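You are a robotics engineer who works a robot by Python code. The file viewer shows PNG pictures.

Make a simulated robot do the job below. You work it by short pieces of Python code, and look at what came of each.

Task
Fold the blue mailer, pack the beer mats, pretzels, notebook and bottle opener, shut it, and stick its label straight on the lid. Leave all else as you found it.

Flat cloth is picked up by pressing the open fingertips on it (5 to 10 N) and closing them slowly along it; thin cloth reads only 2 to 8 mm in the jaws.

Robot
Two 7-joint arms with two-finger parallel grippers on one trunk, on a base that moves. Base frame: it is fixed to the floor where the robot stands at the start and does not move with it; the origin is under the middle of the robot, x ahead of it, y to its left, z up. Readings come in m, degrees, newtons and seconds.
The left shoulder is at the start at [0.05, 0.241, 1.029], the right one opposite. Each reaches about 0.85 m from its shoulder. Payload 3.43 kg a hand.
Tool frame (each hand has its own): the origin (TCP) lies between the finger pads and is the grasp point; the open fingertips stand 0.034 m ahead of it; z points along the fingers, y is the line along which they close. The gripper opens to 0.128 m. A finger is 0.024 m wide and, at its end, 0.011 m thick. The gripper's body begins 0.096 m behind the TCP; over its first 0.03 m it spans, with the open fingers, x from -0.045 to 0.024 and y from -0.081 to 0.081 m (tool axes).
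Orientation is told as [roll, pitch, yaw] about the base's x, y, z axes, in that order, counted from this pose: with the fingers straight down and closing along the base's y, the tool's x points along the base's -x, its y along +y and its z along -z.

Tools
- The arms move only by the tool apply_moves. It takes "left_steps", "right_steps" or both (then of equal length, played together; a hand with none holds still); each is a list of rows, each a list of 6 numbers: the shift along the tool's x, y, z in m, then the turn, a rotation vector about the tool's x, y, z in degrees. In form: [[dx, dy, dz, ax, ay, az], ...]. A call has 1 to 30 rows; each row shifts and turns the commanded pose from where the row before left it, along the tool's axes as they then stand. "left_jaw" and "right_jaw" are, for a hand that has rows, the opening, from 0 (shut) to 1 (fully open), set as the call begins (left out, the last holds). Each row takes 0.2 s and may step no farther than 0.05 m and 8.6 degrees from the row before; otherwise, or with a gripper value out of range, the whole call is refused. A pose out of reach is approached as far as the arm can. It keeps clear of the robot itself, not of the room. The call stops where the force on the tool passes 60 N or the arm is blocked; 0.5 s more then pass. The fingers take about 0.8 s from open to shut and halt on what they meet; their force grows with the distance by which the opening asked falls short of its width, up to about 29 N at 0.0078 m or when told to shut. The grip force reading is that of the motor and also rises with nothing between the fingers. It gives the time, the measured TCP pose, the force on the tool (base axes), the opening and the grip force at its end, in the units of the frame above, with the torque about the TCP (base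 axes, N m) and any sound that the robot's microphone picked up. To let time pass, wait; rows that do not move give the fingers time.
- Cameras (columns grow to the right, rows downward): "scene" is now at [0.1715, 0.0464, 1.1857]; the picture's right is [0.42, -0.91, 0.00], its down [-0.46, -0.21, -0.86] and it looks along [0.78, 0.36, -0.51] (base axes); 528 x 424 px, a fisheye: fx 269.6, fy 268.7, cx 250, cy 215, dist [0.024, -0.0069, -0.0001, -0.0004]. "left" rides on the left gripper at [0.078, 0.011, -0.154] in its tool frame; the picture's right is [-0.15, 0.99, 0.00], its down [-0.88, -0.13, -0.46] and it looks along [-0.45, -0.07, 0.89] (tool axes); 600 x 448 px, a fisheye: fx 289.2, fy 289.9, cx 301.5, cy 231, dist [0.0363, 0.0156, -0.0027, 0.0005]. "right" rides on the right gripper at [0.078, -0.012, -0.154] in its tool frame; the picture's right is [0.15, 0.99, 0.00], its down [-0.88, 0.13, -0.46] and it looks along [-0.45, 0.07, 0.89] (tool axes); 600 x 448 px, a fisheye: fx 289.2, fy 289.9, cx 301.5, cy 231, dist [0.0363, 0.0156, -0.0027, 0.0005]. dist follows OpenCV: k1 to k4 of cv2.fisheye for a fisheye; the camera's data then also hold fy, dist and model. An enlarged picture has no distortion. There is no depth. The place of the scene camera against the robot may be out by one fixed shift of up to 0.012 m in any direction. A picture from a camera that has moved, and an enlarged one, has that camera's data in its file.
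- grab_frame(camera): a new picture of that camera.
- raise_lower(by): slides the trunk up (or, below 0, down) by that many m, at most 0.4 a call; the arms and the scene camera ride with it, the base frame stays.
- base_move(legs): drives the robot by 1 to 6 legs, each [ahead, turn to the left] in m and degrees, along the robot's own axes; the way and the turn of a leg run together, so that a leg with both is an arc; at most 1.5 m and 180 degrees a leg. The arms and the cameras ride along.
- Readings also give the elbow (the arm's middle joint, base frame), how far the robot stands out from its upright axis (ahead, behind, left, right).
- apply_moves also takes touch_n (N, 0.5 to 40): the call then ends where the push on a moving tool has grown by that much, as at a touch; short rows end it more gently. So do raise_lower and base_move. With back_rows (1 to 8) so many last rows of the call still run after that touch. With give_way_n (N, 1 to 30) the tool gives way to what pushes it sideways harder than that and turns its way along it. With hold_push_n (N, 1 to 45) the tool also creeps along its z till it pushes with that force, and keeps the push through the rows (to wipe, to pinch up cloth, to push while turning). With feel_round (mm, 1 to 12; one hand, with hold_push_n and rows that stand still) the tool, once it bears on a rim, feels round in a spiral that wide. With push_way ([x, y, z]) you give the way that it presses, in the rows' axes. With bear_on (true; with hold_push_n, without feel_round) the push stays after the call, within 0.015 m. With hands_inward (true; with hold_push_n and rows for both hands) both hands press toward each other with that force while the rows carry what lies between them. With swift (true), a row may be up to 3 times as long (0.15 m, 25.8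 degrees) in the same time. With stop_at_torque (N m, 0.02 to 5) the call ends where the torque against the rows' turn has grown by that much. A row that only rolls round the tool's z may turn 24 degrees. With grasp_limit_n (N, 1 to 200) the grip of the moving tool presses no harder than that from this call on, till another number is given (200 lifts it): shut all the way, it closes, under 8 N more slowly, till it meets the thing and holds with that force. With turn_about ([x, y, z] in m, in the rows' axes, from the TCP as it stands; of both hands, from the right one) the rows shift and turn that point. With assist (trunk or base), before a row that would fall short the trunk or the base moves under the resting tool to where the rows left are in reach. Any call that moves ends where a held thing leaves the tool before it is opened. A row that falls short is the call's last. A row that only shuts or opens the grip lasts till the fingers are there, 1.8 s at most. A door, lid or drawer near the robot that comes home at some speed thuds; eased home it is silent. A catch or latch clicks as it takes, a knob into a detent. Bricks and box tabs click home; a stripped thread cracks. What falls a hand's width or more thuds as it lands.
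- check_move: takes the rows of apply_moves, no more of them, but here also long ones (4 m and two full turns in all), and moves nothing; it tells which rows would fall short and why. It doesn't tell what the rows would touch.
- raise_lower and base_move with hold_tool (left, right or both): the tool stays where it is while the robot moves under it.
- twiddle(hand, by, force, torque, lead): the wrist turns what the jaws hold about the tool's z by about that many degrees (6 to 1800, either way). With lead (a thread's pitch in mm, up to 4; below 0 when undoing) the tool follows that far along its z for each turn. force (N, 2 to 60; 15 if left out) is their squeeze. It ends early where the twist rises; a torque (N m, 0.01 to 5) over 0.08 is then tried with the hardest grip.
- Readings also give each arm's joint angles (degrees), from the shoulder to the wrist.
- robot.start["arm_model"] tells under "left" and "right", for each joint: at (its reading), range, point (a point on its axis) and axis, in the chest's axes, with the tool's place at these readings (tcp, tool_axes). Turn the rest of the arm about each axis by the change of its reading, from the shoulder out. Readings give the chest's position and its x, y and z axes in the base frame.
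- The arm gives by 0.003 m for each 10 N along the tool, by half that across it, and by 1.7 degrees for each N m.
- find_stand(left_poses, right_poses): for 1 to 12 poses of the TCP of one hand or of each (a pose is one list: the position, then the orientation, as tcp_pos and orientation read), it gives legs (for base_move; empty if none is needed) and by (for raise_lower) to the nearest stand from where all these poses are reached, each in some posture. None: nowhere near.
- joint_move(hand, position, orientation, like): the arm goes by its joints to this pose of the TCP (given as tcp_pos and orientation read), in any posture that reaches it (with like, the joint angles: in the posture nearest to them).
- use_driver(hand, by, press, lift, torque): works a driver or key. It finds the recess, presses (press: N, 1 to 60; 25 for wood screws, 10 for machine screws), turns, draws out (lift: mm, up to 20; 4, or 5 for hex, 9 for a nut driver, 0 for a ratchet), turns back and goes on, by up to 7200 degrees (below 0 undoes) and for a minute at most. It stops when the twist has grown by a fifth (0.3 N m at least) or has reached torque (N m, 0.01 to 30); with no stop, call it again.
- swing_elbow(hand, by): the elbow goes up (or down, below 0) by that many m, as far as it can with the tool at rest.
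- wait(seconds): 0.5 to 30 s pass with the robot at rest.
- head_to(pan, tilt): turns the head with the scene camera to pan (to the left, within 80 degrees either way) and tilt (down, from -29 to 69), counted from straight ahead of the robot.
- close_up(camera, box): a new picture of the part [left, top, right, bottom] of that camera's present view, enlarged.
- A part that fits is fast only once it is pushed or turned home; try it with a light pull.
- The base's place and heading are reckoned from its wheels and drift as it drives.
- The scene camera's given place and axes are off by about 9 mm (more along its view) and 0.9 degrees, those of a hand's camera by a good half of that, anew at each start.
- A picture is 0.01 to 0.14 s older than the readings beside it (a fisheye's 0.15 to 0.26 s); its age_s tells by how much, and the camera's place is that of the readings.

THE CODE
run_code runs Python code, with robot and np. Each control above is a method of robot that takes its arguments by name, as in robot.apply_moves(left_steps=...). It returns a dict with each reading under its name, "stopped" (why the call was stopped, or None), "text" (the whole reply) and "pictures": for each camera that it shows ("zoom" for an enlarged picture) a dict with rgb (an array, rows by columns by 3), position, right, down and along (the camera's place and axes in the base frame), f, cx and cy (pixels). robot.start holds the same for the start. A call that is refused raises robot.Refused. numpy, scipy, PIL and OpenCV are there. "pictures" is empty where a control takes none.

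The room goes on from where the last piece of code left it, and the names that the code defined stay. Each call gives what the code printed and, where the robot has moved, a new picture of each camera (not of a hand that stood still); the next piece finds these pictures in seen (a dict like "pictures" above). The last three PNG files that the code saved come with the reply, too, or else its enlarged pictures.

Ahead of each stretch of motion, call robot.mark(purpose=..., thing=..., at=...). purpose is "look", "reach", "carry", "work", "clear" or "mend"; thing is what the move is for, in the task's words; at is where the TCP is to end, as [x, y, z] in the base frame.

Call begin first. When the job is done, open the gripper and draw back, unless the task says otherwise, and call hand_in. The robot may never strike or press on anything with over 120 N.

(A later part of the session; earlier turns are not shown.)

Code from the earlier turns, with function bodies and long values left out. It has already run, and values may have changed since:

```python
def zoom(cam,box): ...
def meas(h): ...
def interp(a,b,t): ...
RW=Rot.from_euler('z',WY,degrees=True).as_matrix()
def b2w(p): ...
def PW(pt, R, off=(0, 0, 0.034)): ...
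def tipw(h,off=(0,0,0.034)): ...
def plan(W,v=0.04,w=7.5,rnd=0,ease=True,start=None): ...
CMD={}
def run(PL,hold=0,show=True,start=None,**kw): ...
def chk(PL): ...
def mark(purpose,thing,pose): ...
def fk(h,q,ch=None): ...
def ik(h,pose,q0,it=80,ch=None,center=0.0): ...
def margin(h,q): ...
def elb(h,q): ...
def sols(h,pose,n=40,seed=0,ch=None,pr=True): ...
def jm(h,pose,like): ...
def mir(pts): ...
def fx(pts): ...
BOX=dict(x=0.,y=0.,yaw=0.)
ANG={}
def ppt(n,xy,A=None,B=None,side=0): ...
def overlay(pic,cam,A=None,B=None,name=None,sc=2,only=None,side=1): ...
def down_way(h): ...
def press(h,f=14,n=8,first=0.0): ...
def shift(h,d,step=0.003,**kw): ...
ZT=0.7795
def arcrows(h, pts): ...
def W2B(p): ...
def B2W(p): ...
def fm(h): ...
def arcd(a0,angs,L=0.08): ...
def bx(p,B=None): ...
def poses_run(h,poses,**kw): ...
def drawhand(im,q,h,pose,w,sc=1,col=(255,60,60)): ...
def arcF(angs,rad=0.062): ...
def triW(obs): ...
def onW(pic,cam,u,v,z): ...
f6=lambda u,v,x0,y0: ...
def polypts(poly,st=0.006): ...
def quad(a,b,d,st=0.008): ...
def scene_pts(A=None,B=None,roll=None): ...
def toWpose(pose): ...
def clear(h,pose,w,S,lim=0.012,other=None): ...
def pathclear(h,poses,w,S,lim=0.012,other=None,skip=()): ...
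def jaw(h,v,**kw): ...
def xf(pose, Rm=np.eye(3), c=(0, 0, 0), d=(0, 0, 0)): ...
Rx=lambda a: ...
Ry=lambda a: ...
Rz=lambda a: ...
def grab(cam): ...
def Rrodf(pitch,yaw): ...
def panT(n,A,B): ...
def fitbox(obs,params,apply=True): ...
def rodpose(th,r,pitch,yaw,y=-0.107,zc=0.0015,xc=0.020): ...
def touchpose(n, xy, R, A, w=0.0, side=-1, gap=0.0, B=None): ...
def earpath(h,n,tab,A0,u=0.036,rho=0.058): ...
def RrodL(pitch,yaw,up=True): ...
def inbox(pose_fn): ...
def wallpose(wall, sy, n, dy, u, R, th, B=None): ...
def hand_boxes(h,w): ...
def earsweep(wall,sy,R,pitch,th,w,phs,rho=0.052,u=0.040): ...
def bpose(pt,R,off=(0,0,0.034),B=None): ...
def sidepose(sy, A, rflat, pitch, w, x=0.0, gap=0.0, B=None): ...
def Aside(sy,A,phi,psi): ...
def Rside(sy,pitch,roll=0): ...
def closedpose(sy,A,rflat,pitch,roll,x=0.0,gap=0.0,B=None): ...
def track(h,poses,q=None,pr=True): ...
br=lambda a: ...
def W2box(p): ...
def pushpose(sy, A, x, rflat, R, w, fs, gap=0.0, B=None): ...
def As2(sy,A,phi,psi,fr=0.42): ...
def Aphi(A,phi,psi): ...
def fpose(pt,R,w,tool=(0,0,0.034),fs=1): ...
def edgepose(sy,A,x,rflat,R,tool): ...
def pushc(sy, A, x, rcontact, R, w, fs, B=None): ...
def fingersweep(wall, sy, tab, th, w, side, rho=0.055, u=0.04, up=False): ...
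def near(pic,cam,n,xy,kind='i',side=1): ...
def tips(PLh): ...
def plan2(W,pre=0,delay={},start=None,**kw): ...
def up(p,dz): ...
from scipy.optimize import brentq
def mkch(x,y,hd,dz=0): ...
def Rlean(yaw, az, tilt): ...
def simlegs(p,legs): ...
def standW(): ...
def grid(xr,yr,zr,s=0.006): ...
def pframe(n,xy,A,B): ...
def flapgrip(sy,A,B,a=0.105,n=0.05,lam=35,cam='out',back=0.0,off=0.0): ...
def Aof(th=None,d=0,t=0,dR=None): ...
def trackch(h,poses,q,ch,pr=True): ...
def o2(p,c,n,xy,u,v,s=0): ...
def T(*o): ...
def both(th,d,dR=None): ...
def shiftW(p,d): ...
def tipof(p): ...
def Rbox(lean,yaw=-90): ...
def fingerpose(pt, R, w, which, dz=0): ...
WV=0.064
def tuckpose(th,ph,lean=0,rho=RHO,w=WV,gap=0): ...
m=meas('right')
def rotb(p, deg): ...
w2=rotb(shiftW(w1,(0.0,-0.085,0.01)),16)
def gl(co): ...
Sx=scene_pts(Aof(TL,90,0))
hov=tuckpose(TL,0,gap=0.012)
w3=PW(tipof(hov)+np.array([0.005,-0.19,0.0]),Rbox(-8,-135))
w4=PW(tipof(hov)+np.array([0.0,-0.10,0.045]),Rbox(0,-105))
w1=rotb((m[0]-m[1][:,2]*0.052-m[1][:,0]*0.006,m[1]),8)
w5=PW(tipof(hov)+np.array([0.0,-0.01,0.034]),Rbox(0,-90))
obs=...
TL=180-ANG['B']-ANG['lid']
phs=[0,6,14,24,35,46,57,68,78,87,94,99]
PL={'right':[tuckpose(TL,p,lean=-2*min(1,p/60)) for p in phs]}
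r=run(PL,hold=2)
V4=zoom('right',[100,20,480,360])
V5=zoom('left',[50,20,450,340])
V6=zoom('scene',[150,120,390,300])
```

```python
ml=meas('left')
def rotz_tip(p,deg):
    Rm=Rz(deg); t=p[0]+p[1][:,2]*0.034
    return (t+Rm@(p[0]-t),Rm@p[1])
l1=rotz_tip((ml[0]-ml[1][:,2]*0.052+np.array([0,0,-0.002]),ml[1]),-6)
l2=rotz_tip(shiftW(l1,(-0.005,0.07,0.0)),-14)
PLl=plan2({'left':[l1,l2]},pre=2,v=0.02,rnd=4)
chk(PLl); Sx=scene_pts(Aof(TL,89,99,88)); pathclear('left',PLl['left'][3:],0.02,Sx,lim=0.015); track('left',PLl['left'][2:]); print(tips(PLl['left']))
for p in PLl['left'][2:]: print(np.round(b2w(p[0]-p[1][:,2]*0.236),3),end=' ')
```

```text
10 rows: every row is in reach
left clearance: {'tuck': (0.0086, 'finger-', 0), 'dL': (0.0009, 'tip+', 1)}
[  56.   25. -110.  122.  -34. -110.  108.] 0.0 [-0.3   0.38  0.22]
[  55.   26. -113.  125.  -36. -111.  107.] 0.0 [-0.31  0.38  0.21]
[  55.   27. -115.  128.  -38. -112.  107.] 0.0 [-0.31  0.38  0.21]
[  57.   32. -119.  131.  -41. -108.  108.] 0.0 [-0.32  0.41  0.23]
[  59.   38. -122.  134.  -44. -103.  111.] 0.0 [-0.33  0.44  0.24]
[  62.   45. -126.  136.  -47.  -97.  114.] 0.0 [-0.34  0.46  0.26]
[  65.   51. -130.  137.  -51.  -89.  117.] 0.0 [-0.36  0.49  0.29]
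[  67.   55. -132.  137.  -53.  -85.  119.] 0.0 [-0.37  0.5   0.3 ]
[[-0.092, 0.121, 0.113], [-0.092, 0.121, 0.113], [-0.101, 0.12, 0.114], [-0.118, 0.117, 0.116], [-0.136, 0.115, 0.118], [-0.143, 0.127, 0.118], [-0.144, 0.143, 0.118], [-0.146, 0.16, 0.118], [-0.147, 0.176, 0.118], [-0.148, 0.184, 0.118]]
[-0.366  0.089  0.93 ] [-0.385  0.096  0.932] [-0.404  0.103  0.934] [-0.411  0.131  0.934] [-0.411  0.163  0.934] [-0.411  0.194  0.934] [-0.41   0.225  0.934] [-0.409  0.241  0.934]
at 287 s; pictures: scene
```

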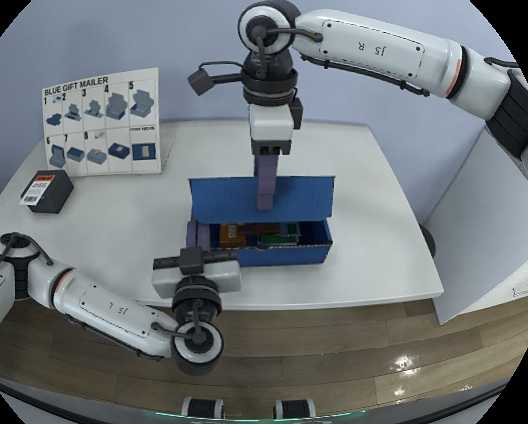

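```python
mark('clear','blue mailer: left dust flap',l2)
r=run(PLl,left_jaw=0.19)
print(r['right_moment'],r.get('right_mean force'))
ANG.update(dL=88)
V4=zoom('right',[100,0,480,360]); V5=zoom('left',[0,20,380,340]); V6=zoom('scene',[150,120,390,300])
overlay(V4,'right',name='a.png',only=['lid','tuck','F'],side=-1); overlay(V5,'left',name='b.png',only=['lid','F','tuck'],side=-1); overlay(V6,'scene',name='c.png',only=['lid','tuck','F'],side=-1)
```

```text
t=289.8 stopped=None
 left tip [-0.1494  0.1824  0.1205] z-axis [ 0.97 -0.21 -0.14] F [0.3 0.4 0.4] w 0.0241 grip 0.0 q [50.2, 60.7, -112.7, 138.2, -54.2, -76.9, 111.0]
 right tip [-0.0955  0.0038  0.1673] z-axis [ 0.03  0.   -1.  ] F [-2.5  0.8  3.7] w 0.0649 grip 2.1 q [100.7, 12.9, -94.5, 82.4, -81.0, 88.8, -24.0]
  | left joints allow a turn about the tool's z of: [290.0, -60.0]
[0.05, 0.08, 0.02] None
at 290 s; pictures: scene, left, a.png, b.png, c.png
```

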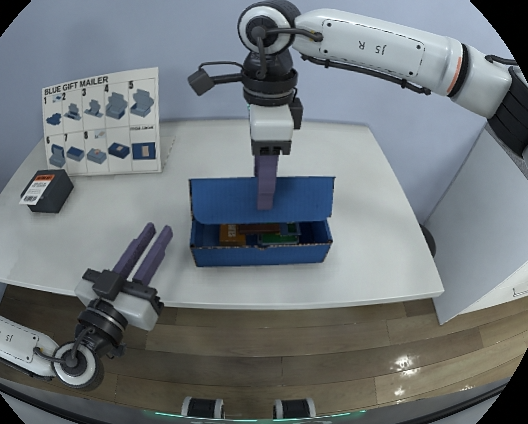

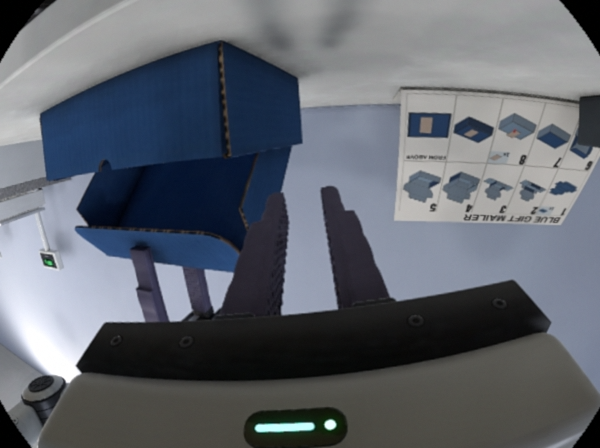

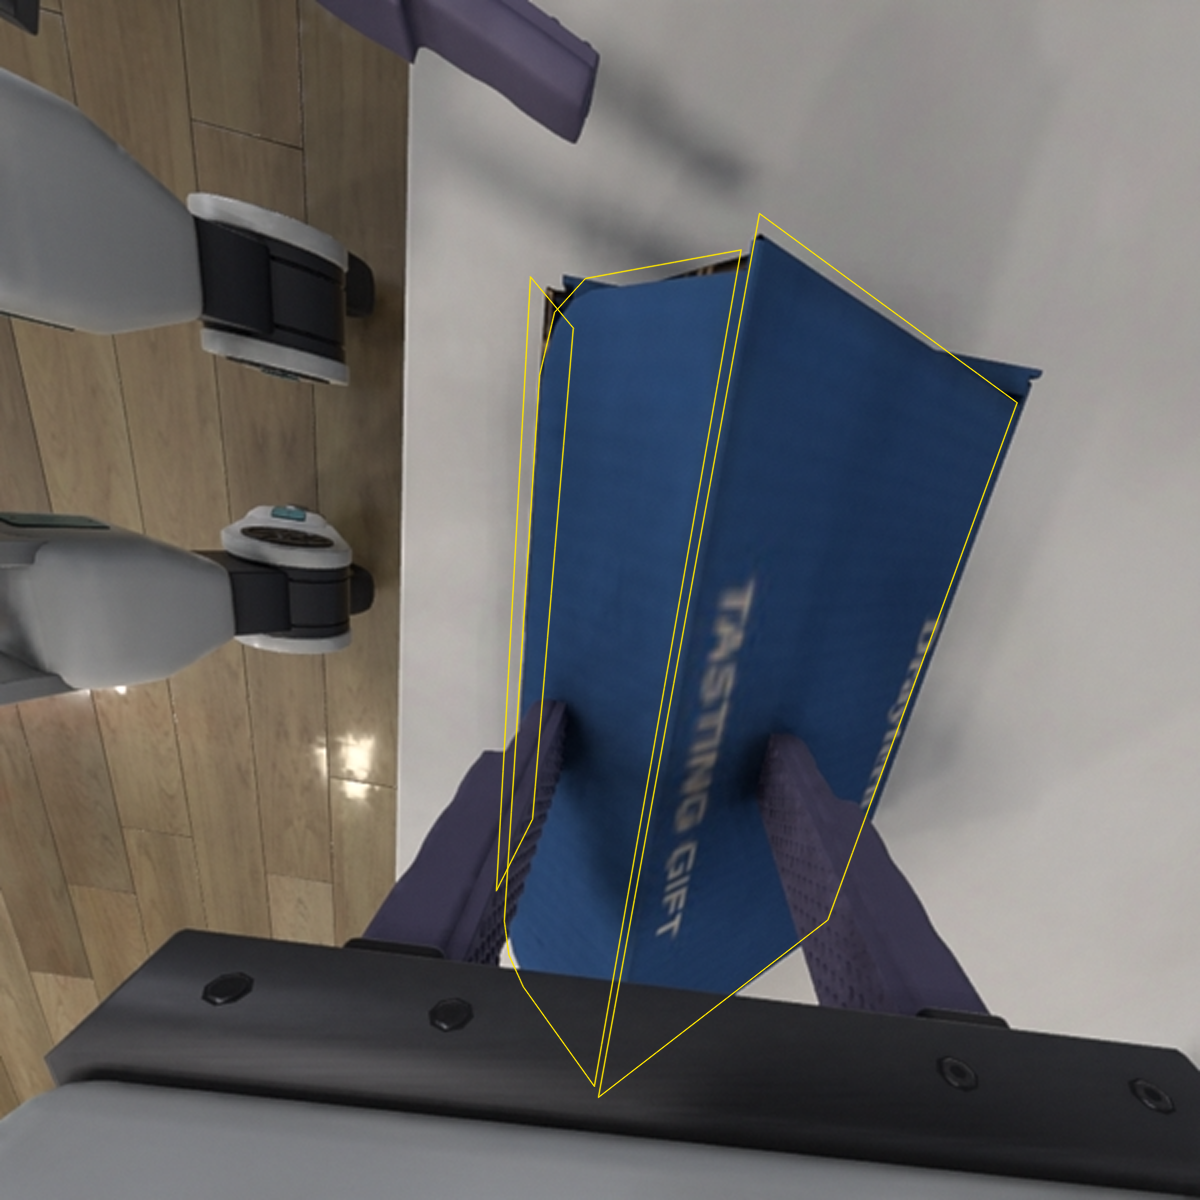

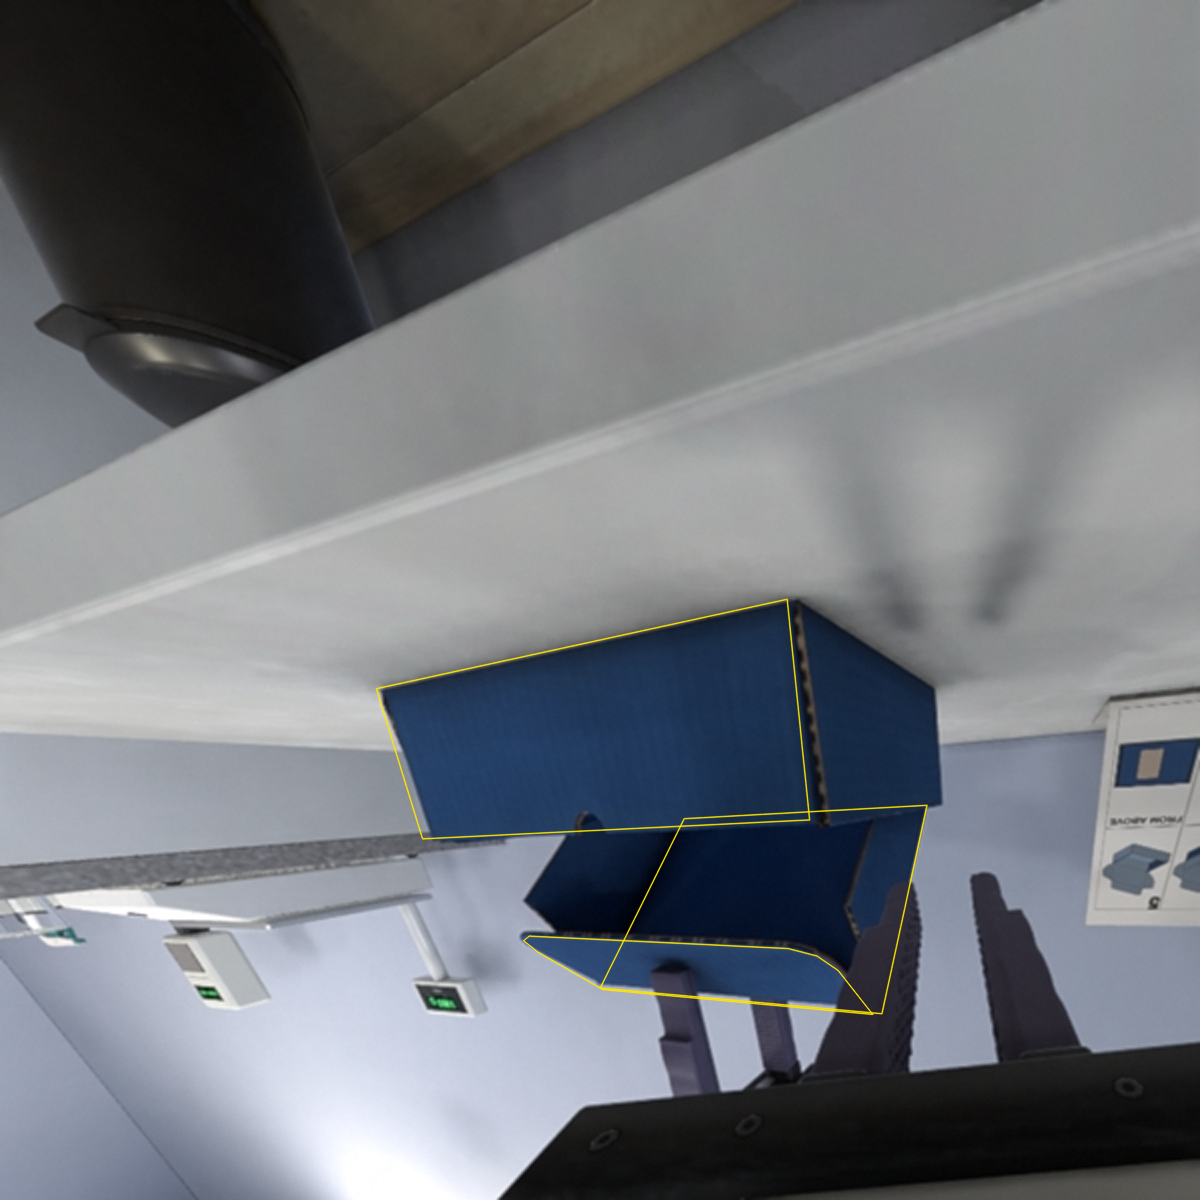

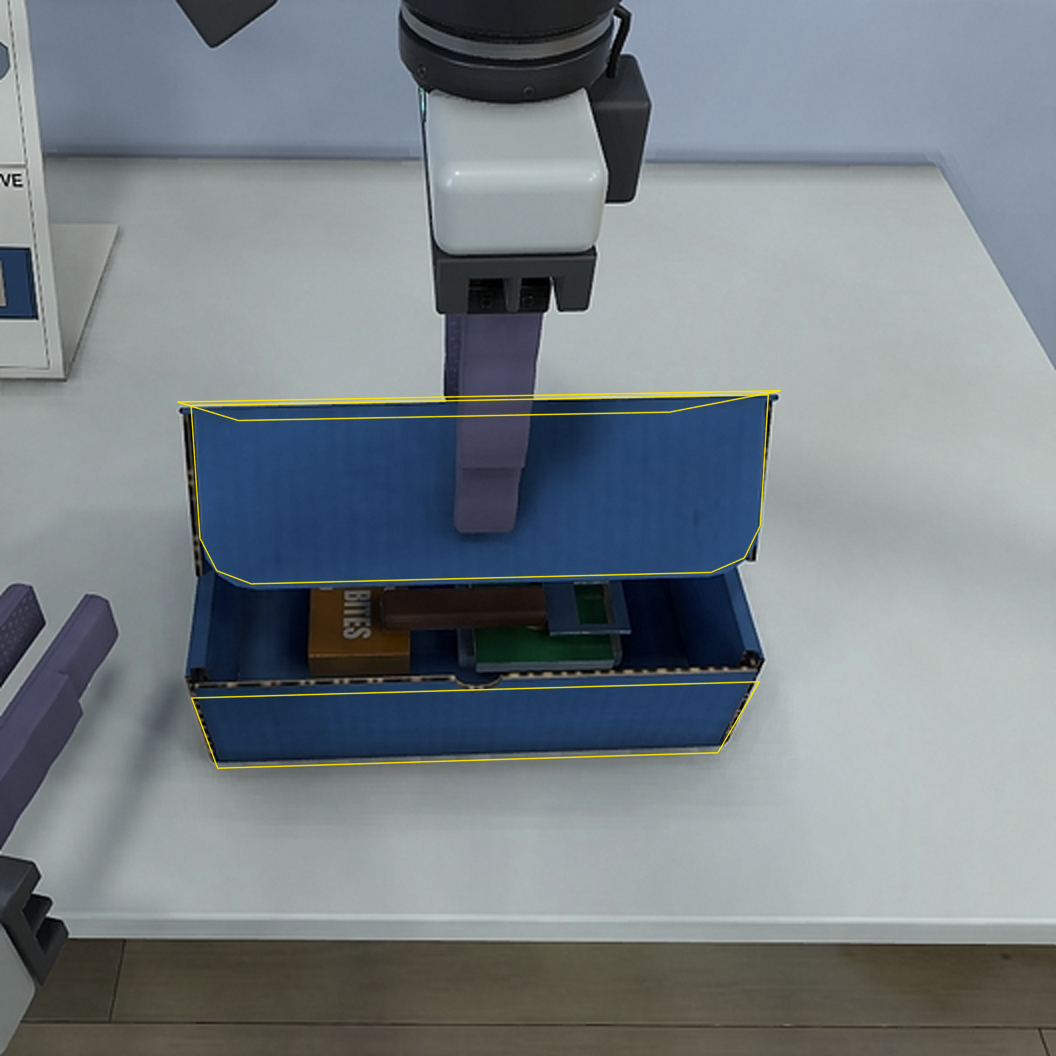

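```python
obs=[o2(V5,'left','F',(-0.1662,0.1305),820,825,-1),o2(V5,'left','F',(-0.0865,0.1305),793,601,-1),o2(V5,'left','F',(-0.1662,-0.1305),431,838,-1),o2(V5,'left','F',(-0.0865,-0.1305),383,688,-1),
o2(V6,'scene','F',(-0.0865,-0.1305),724,745,-1),o2(V6,'scene','F',(-0.1662,-0.1305),760,668),o2(V6,'scene','F',(-0.1662,0.1305),190,688),o2(V6,'scene','F',(-0.0865,0.1305),218,761,-1),
o2(V6,'scene','lid',(0.3385,0.1225),180,409,-1),o2(V6,'scene','lid',(0.3385,-0.1225),778,397,-1),o2(V5,'left','lid',(0.3385,-0.1225),599,987,-1),
o2(V6,'scene','tuck',(0.413,0.097),250,588,-1),o2(V6,'scene','tuck',(0.413,-0.097),710,577,-1),o2(V5,'left','tuck',(0.413,0.097),788,945,-1),
o2(V4,'right','lid',(0.3385,0.1225),759,234,-1),o2(V4,'right','oL',(0.0875,0.213),1043,372,-1),o2(V4,'right','F',(-0.1662,0.1305),548,289,-1),o2(V4,'right','tuck',(0.407,0.111),560,313,-1)]
fitbox(obs,['x','y','yaw','F','B','lid','tuck'])
TL=180-ANG['B']-ANG['lid']; print(TL)
def tipgap(ph):
    # tuck tip (outer face) against front wall's inner top edge when level with it
    f=W2box(ppt('F',(-0.1662,0),side=1))
    for th in np.arange(45,0,-0.25):
        t=W2box(ppt('tuck',(0.413,0),Aof(th,88,ph),side=-1))
        if t[2]<=f[2]: return th,round(t[0]-f[0],4)
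for ph in (95,98,100,103,106): print(ph,tipgap(ph))
print(clear('right',meas('right'),0.0649,scene_pts(),lim=0.02))
overlay(V6,'scene',name='c.png',only=['lid','tuck','F'],side=-1)
```

```text
{'x': -0.0597, 'y': 0.0048, 'yaw': 3.4955, 'F': 85.832, 'B': 90.3368, 'lid': 46.2836, 'tuck': 96.0482} res [-2.5 -3.3 -0.9  1.   0.5 -0.4 -0.1  0.5 -3.4  0.7 -1.6  0.5  1.9 -2.7  0.4 -0.7  0.7 -1.4  0.5 -0.2 -1.  -2.4  1.6 -0.5  0.2  0.2 -1.5 -1.8  0.9 -2.5 -0.8
  1.  -0.4 -3.4 -1.8  2.6]
43.3796535583782
95 (np.float64(23.75), np.float64(-0.0053))
98 (np.float64(24.0), np.float64(-0.0016))
100 (np.float64(24.25), np.float64(0.0009))
103 (np.float64(24.5), np.float64(0.0046))
106 (np.float64(24.75), np.float64(0.0085))
{'lid': (0.0007, 'tip+'), 'tuck': (0.002, 'tip-')}
at 290 s; pictures: c.png
```

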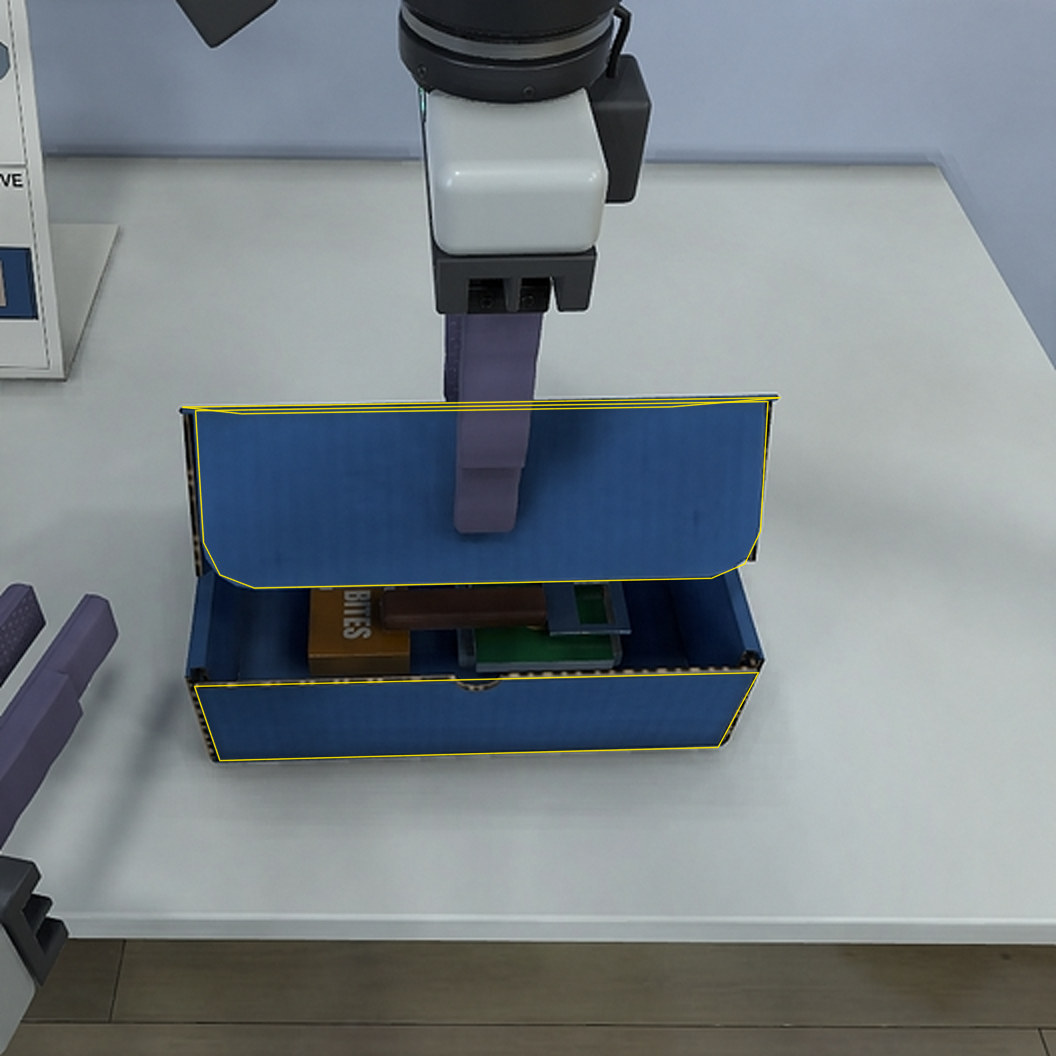

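```python
def vpose(th,ph,w,lean):
    A=Aof(th,88,ph); o,ex,ey,nz=pframe('lid',(0.3,0),A,BOX)
    def f(rho):
        P=tuckpose(th,ph,lean,rho,w); ycl=RW.T@P[1][:,1]; ycl=ycl*np.sign(ycl@Rz(BOX['yaw'])[:,0])
        return (tipof(P)+w/2*ycl-o)@(-nz)-0.0015
    rho=brentq(f,0.01,0.075); return tuckpose(th,ph,lean,rho,w),rho
P0_,rho0=vpose(TL,96,0.0649,-2); print(rho0,tipof(P0_),tipw('right'),tipof(CMD['right']))
W2_=0.056
seqV=[(42,104,-3),(40,106,-5),(37,107,-8),(34,107,-11),(31,107,-14),(29,107,-16),(28,107,-17)]
PV=[vpose(t,p,W2_+0.001,l) for t,p,l in seqV]
print([round(x[1],4) for x in PV]); print(tips([x[0] for x in PV]))
Pe,rhoe=vpose(18,107,W2_+0.001,-27); print(tipof(Pe),clear('right',Pe,W2_,scene_pts(Aof(18,88,107)),lim=0.02))
chk({'right':[x[0] for x in PV]+[Pe]})
```

```text
0.044782837468748685 [-0.0942  0.0026  0.1661] [-0.0955  0.0038  0.1673] [-0.0956  0.0036  0.1687]
[0.0396, 0.0399, 0.0401, 0.0401, 0.0401, 0.0401, 0.0401]
[[-0.092, 0.003, 0.164], [-0.094, 0.003, 0.159], [-0.097, 0.002, 0.152], [-0.101, 0.002, 0.145], [-0.104, 0.002, 0.139], [-0.106, 0.002, 0.134], [-0.107, 0.002, 0.132]]
[-0.1134  0.0015  0.1077] {'F': (0.0085, 'tip-'), 'lid': (0.0003, 'tip+'), 'tuck': (-0.0003, 'tip-')}
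8 rows: every row is in reach
at 290 s; pictures: scene
```

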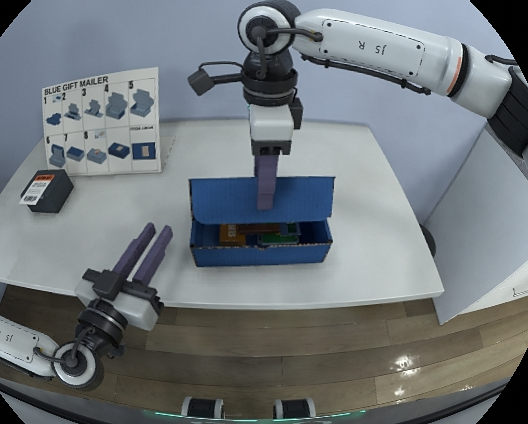

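```python
W2_=0.057
seqV=[(42.5,102,-5),(40.5,106,-9),(37.5,107,-13),(34.5,107,-16),(31.5,107,-19),(29,107,-21.5),(28,107,-22.5)]
PV=[vpose(t,p,W2_+0.001+(0.003 if p<103 else 0),l) for t,p,l in seqV]
print([round(x[1],4) for x in PV])
PL={'right':[x[0] for x in PV]}
mark('work','blue mailer: lower lid, guide tuck flap in',PL['right'][-1])
r=run(PL,start={'right':P0_},hold=2,right_jaw=W2_/0.128)
print(r['right_moment'],r.get('right_mean force'))
ANG.update(Aof(28,88,107))
V4=zoom('right',[100,0,480,360]); V5=zoom('left',[20,30,320,300]); V6=zoom('scene',[170,140,360,290])
overlay(V4,'right',name='a.png',only=['lid','tuck','F'],side=-1); overlay(V5,'left',name='b.png',only=['lid','F','tuck'],side=-1); overlay(V6,'scene',name='c.png',only=['lid','tuck','F'],side=-1)
```

```text
[0.0441, 0.0439, 0.0448, 0.0448, 0.0448, 0.0448, 0.0448]
t=291.9 stopped=None
 left tip [-0.149   0.1817  0.1208] z-axis [ 0.97 -0.2  -0.14] F [-0.9 -0.7 -0.8] w 0.0241 grip 0.1 q [50.1, 60.6, -112.7, 138.1, -54.3, -77.0, 111.0]
 right tip [-0.1094  0.0003  0.131 ] z-axis [ 0.38  0.03 -0.93] F [-1.7 -1.1  1.7] w 0.0574 grip 0.1 q [101.3, 18.1, -101.7, 109.2, -104.8, 78.4, 0.7]
  | right joints allow a turn about the tool's z of: [190.0, -170.0]
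[0.01, 0.05, -0.02] [-1.25, 0.59, 1.69]
at 292 s; pictures: scene, right, a.png, b.png, c.png
```

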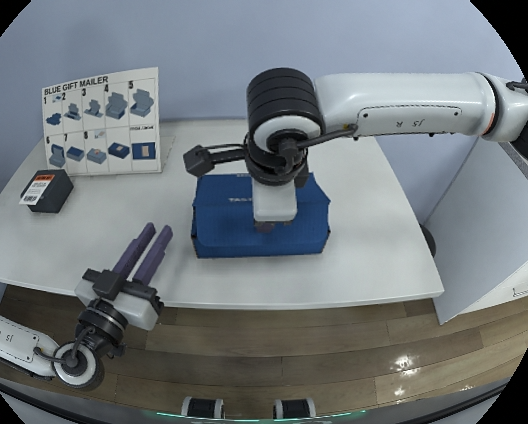

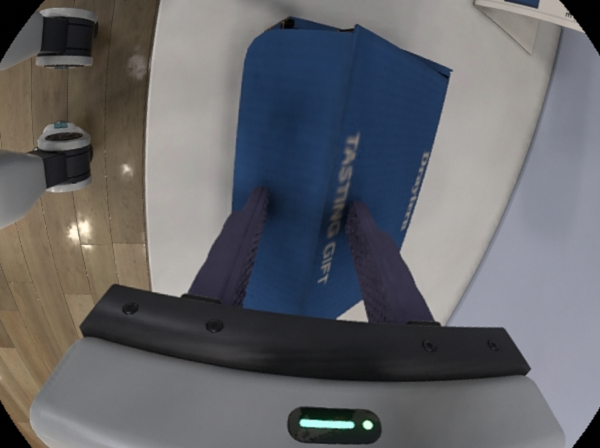

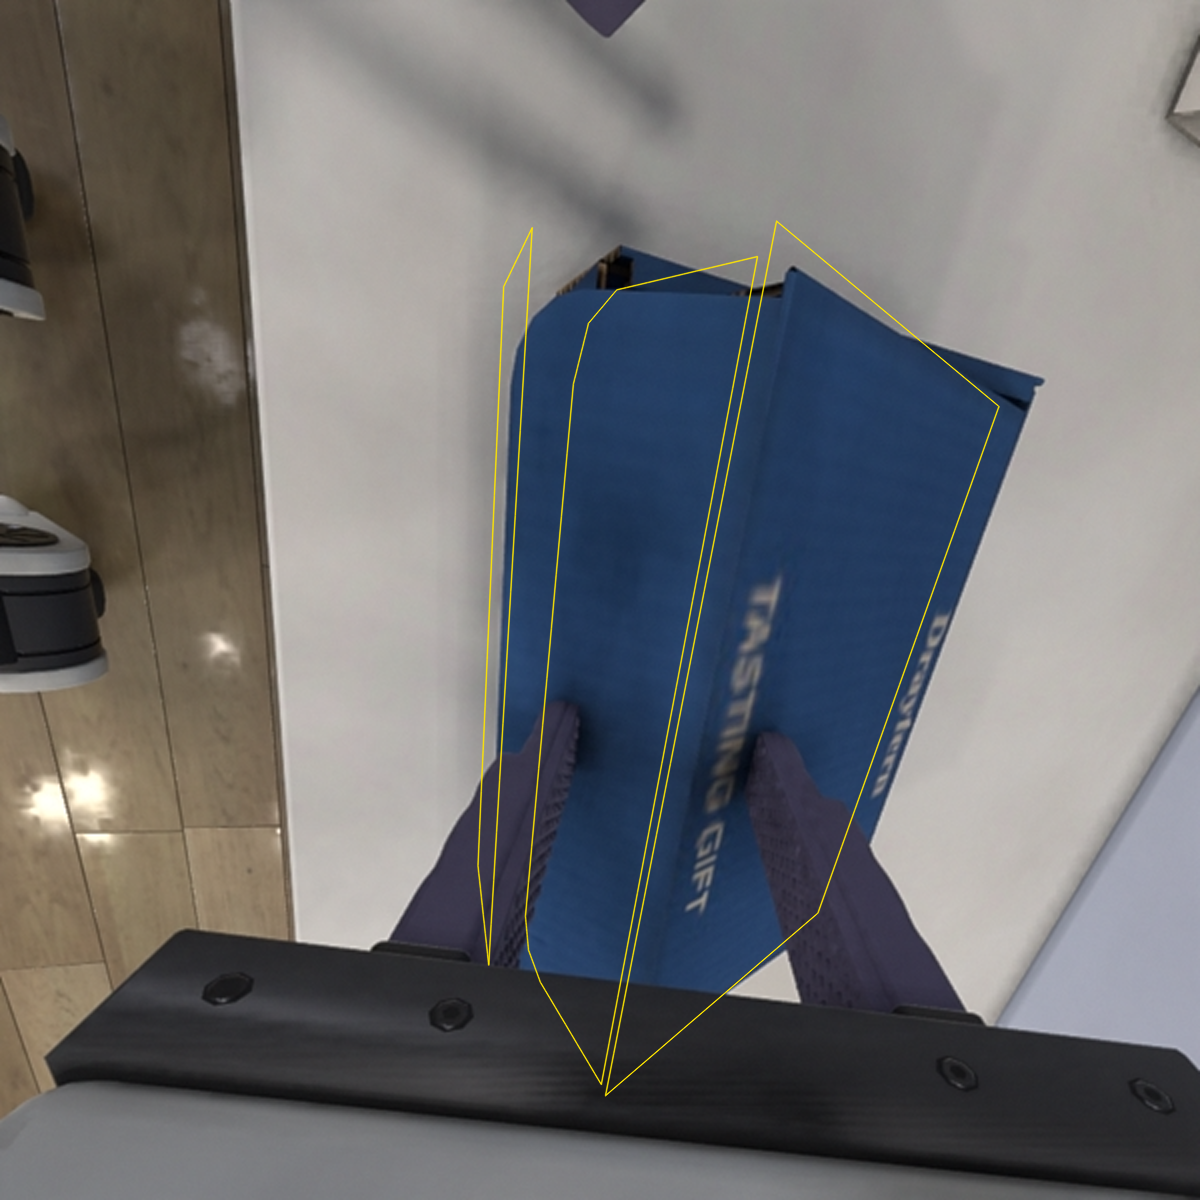

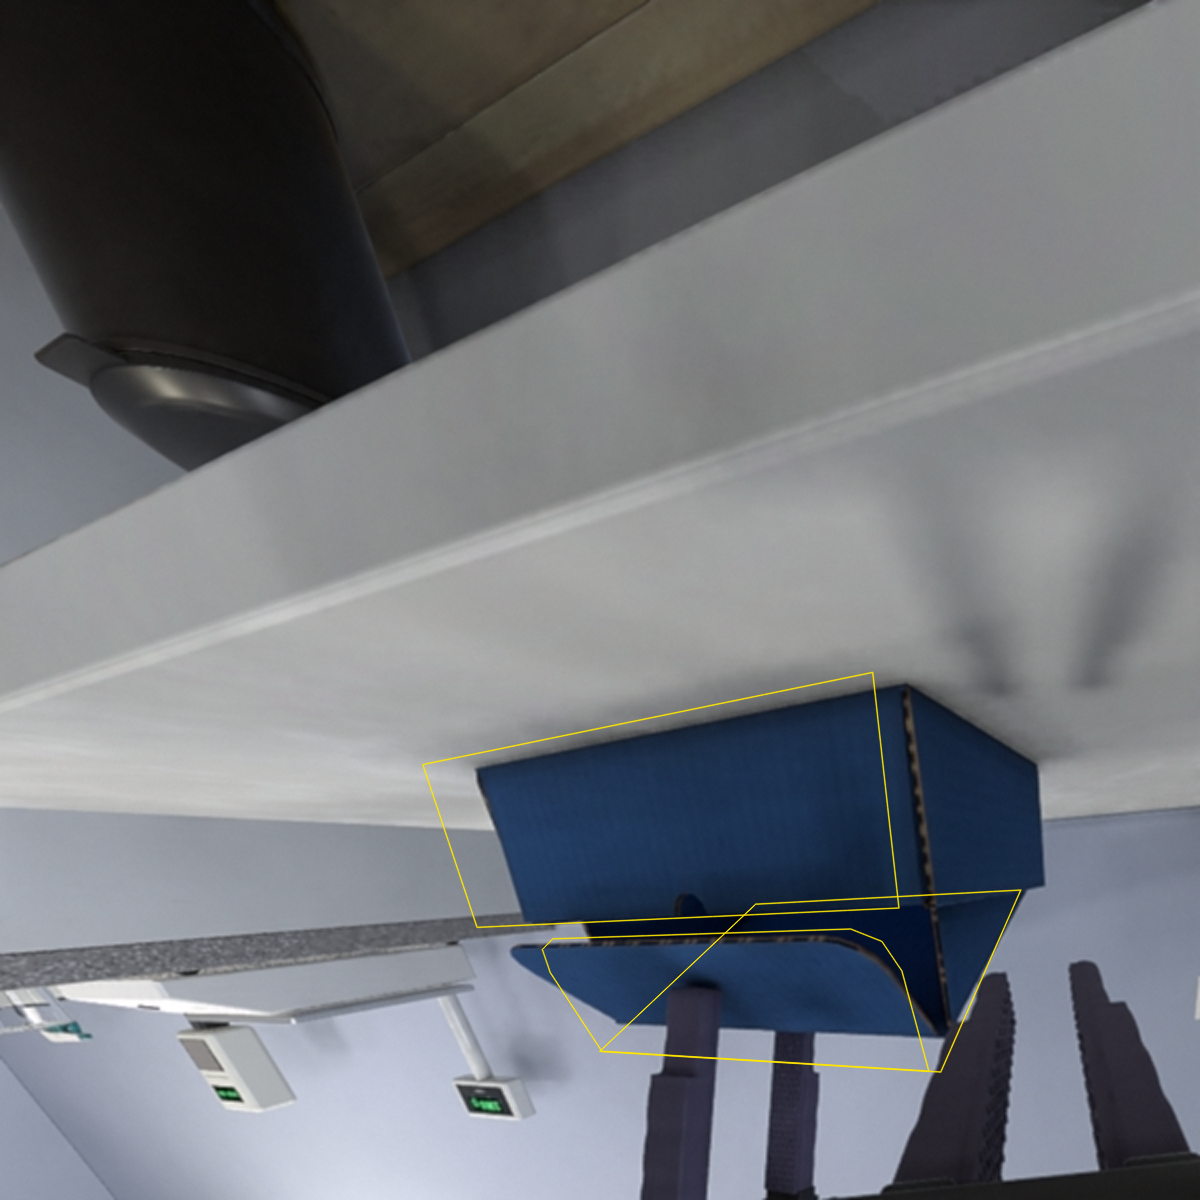

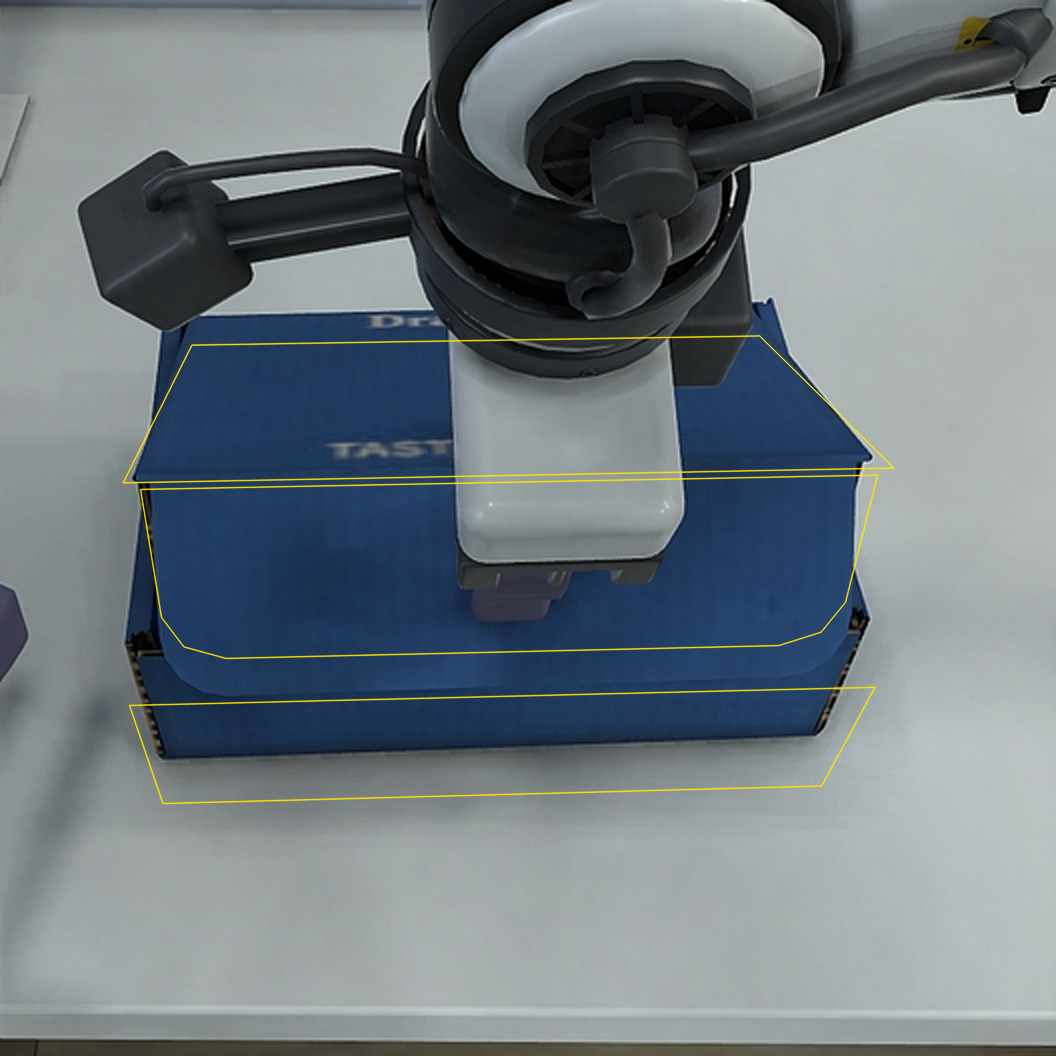

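```python
obs=[o2(V5,'left','F',(-0.0865,0.1305),903,685,-1),o2(V5,'left','F',(-0.1662,-0.1305),524,921,-1),o2(V5,'left','F',(-0.0865,-0.1305),477,768,-1),o2(V5,'left','oL',(0.0875,0.213),1044,885,-1),o2(V5,'left','oL',(0.0875,0.1325),1037,765,-1),
o2(V6,'scene','F',(-0.0865,-0.1305),816,735,-1),o2(V6,'scene','F',(-0.1662,0.1305),138,654),o2(V6,'scene','F',(-0.0865,0.1305),167,757,-1),
o2(V6,'scene','lid',(0.3385,0.1225),134,479,-1),o2(V6,'scene','lid',(0.3385,-0.1225),872,458,-1),o2(V5,'left','lid',(0.3385,-0.1225),615,1021,-1),o2(V5,'left','lid',(0.3385,0.1225),948,1037,-1),
o2(V6,'scene','tuck',(0.413,0.097),220,695,-1),o2(V6,'scene','tuck',(0.413,-0.097),790,678,-1),o2(V5,'left','tuck',(0.413,0.097),822,942,-1),
o2(V4,'right','lid',(0.3385,0.1225),792,266,-1),o2(V4,'right','oL',(0.0875,0.213),1045,379,-1),o2(V4,'right','F',(-0.1662,0.1305),598,262,-1),o2(V4,'right','tuck',(0.407,0.111),530,323,-1)]
ANG.update(tuck=75,lid=66); BOX['x']=-0.035
fitbox(obs,['x','y','yaw','F','B','lid','tuck'])
TL=180-ANG['B']-ANG['lid']; print(TL)
print('tuck tip',W2box(ppt('tuck',(0.413,0),side=1)),'F top',W2box(ppt('F',(-0.1662,0),side=-1)))
print(clear('right',meas('right'),0.0574,scene_pts(),lim=0.02))
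overlay(V6,'scene',name='c.png',only=['lid','tuck','F'],side=-1); overlay(V5,'left',name='b.png',only=['lid','F','tuck'],side=-1)
```

```text
{'x': -0.0385, 'y': 0.0056, 'yaw': 4.1718, 'F': 85.6706, 'B': 90.129, 'lid': 66.8606, 'tuck': 74.955} res [-2.5  2.4  0.5  0.3  1.3  1.7 -0.7  0.1 -0.4  1.  -1.8  0.5  0.5  0.4  1.5  1.   1.6 -0.2  1.1  0.   1.   0.9 -1.   0.1  3.5  1.2  1.3  0.  -1.1 -2.2  1.2
 -0.2 -0.1  1.   0.7 -2.8  0.9 -4. ]
23.01042302955885
tuck tip [-0.1164  0.      0.0894] F top [-0.0939  0.      0.0808]
{'lid': (0.0026, 'tip+'), 'tuck': (0.0015, 'tip-')}
at 292 s; pictures: c.png, b.png
```

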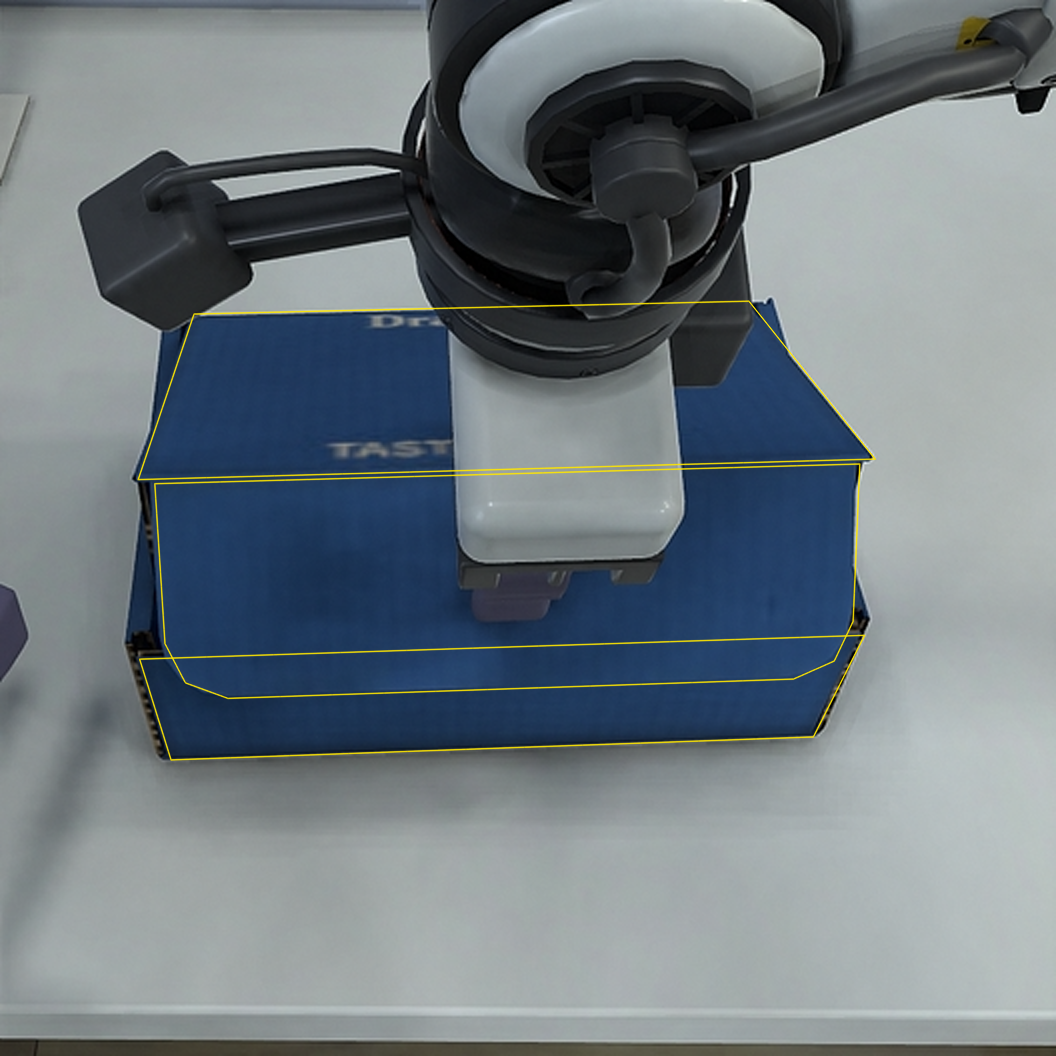

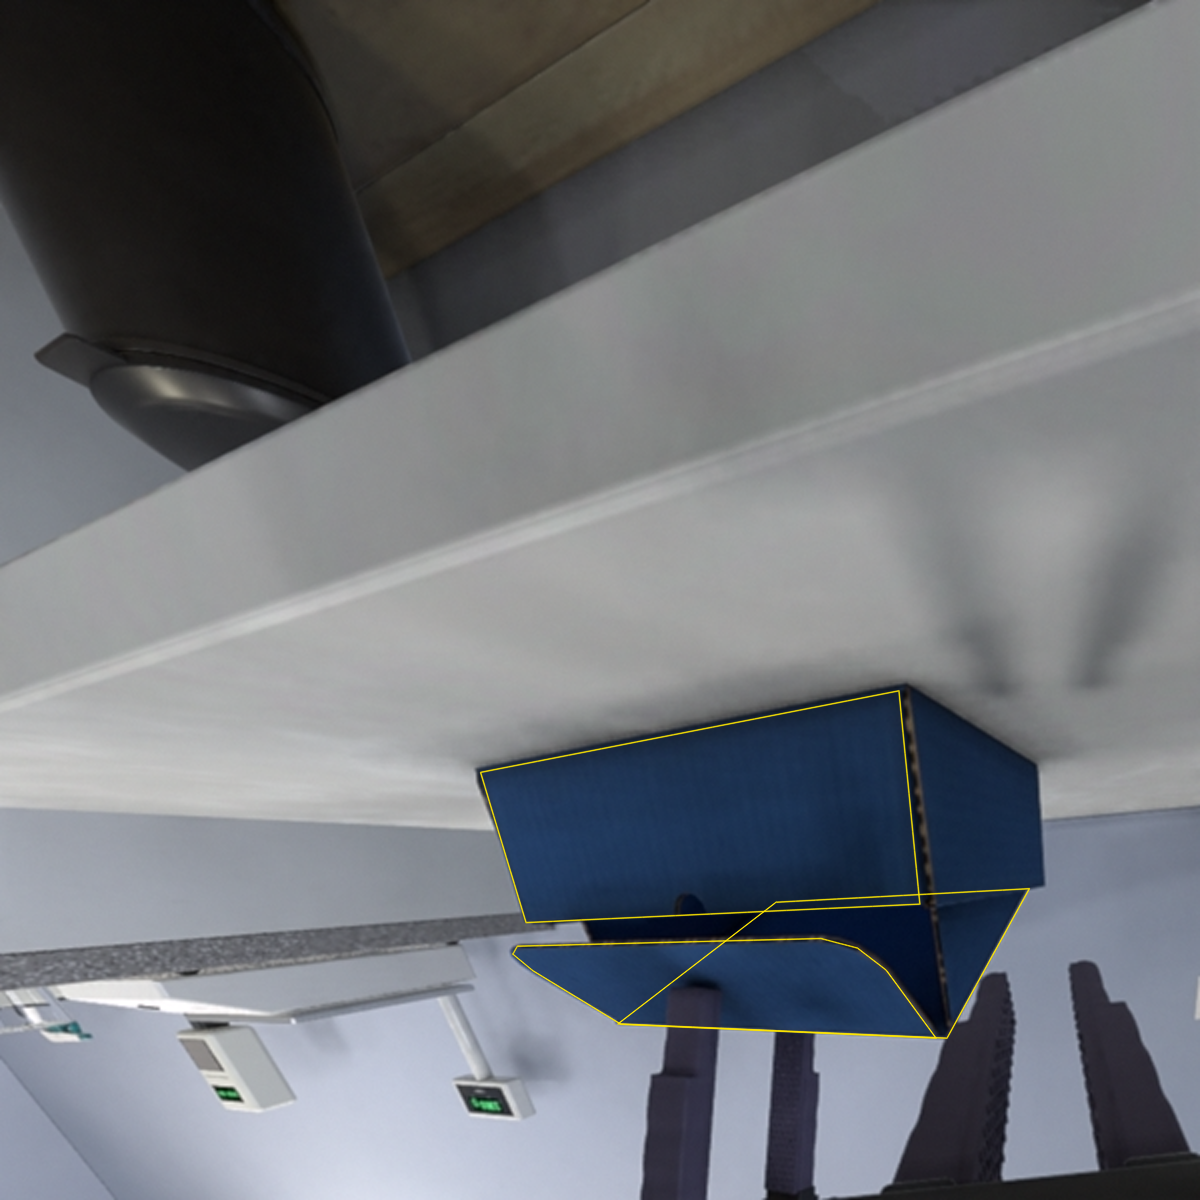

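```python
Sx=scene_pts()
yb=BOX['yaw']
Rb=Rlean(yb-90,yb+108,26); print((RW.T@Rb).round(2))
tb=bx((0.1045,-0.004,0.058))
Pb=PW(tb,Rb); print(clear('left',Pb,0.0,Sx,lim=0.04))
ml=meas('left')
Wl=[PW((-0.07,0.215,0.16),interp(ml,Pb,0.4)[1]),PW((0.045,0.17,0.16),interp(ml,Pb,0.85)[1]),PW(bx((0.122,0.04,0.115)),Rb),PW(bx((0.114,0.0,0.066)),Rb),Pb]
PL=plan({'left':Wl},v=0.035,w=8,rnd=10)
chk(PL); pathclear('left',PL['left'],0.0,Sx,lim=0.035); print(tips(PL['left'])); track('left',PL['left'][::3]+[Pb])
mr=meas('right')
def handpts(p,w):
    g=[(x,y,z) for x in (-0.045,-0.02,0,0.024) for y in np.linspace(-0.081,0.081,9) for z in (-0.096,-0.12,-0.15)]+[(0.055*np.cos(a_),0.055*np.sin(a_),z) for a_ in np.linspace(0,6.3,12) for z in np.linspace(-0.16,-0.3,6)]+[(0.078+x,-0.012+y,-0.154+z) for x in (-0.02,0.025) for y in (-0.02,0.02) for z in (-0.04,0)]+[(x,s*(w/2+t),z) for x in (-0.012,0.012) for s in (-1,1) for t in (0,0.018) for z in np.linspace(0.034,-0.09,8)]
    return np.array([b2w(p[0]+p[1]@np.array(q))-np.array([0,0,ZT]) for q in g])
pathclear('left',PL['left'],0.0,{'rh':np.vstack([handpts(mr,0.057),handpts(shiftW(mr,(0.022,0,0)),0.057)])},lim=0.06)
```

```text
[[-0.04  0.99  0.17]
 [ 0.91  0.1  -0.41]
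 [-0.42  0.14 -0.9 ]]
{'B': (-0.0014, 'finger-'), 'lid': (-0.0013, 'finger-')}
17 rows: every row is in reach
left clearance: {'B': (-0.0014, 'finger-', 16), 'lid': (-0.0013, 'finger-', 16)}
[[-0.14, 0.185, 0.125], [-0.123, 0.192, 0.134], [-0.106, 0.199, 0.142], [-0.089, 0.206, 0.15], [-0.07, 0.209, 0.157], [-0.051, 0.206, 0.159], [-0.029, 0.198, 0.16], [-0.007, 0.189, 0.16], [0.014, 0.181, 0.16], [0.033, 0.171, 0.158], [0.05, 0.15, 0.152], [0.06, 0.121, 0.141], [0.069, 0.092, 0.129], [0.077, 0.063, 0.116], [0.078, 0.038, 0.095], [0.075, 0.017, 0.069], [0.066, 0.009, 0.058]]
[  54.   64. -113.  139.  -51.  -71.  110.] 0.0 [-0.42  0.53  0.29]
[  80.   79. -111.  135.  -12.  -29.   82.] 0.0 [-0.47  0.56  0.36]
[ 126.   57. -147.  116.   70.   -8.   15.] 0.0001 [-0.39  0.51  0.47]
[ 109.   43. -121.   85.  125.  -40.  -50.] 0.0001 [-0.31  0.46  0.45]
[ 101.   21. -117.   60.  129.  -52.  -58.] 0.0001 [-0.24  0.35  0.43]
[  92.    5. -116.   42.  129.  -54.  -61.] 0.0 [-0.22  0.27  0.38]
[  92.    5. -117.   45.  129.  -52.  -59.] 0.0 [-0.22  0.27  0.38]
left clearance: {'table': (0.0487, 'cam', 0), 'rh': (0.0252, 'body', 16)}
at 292 s; pictures: scene
```

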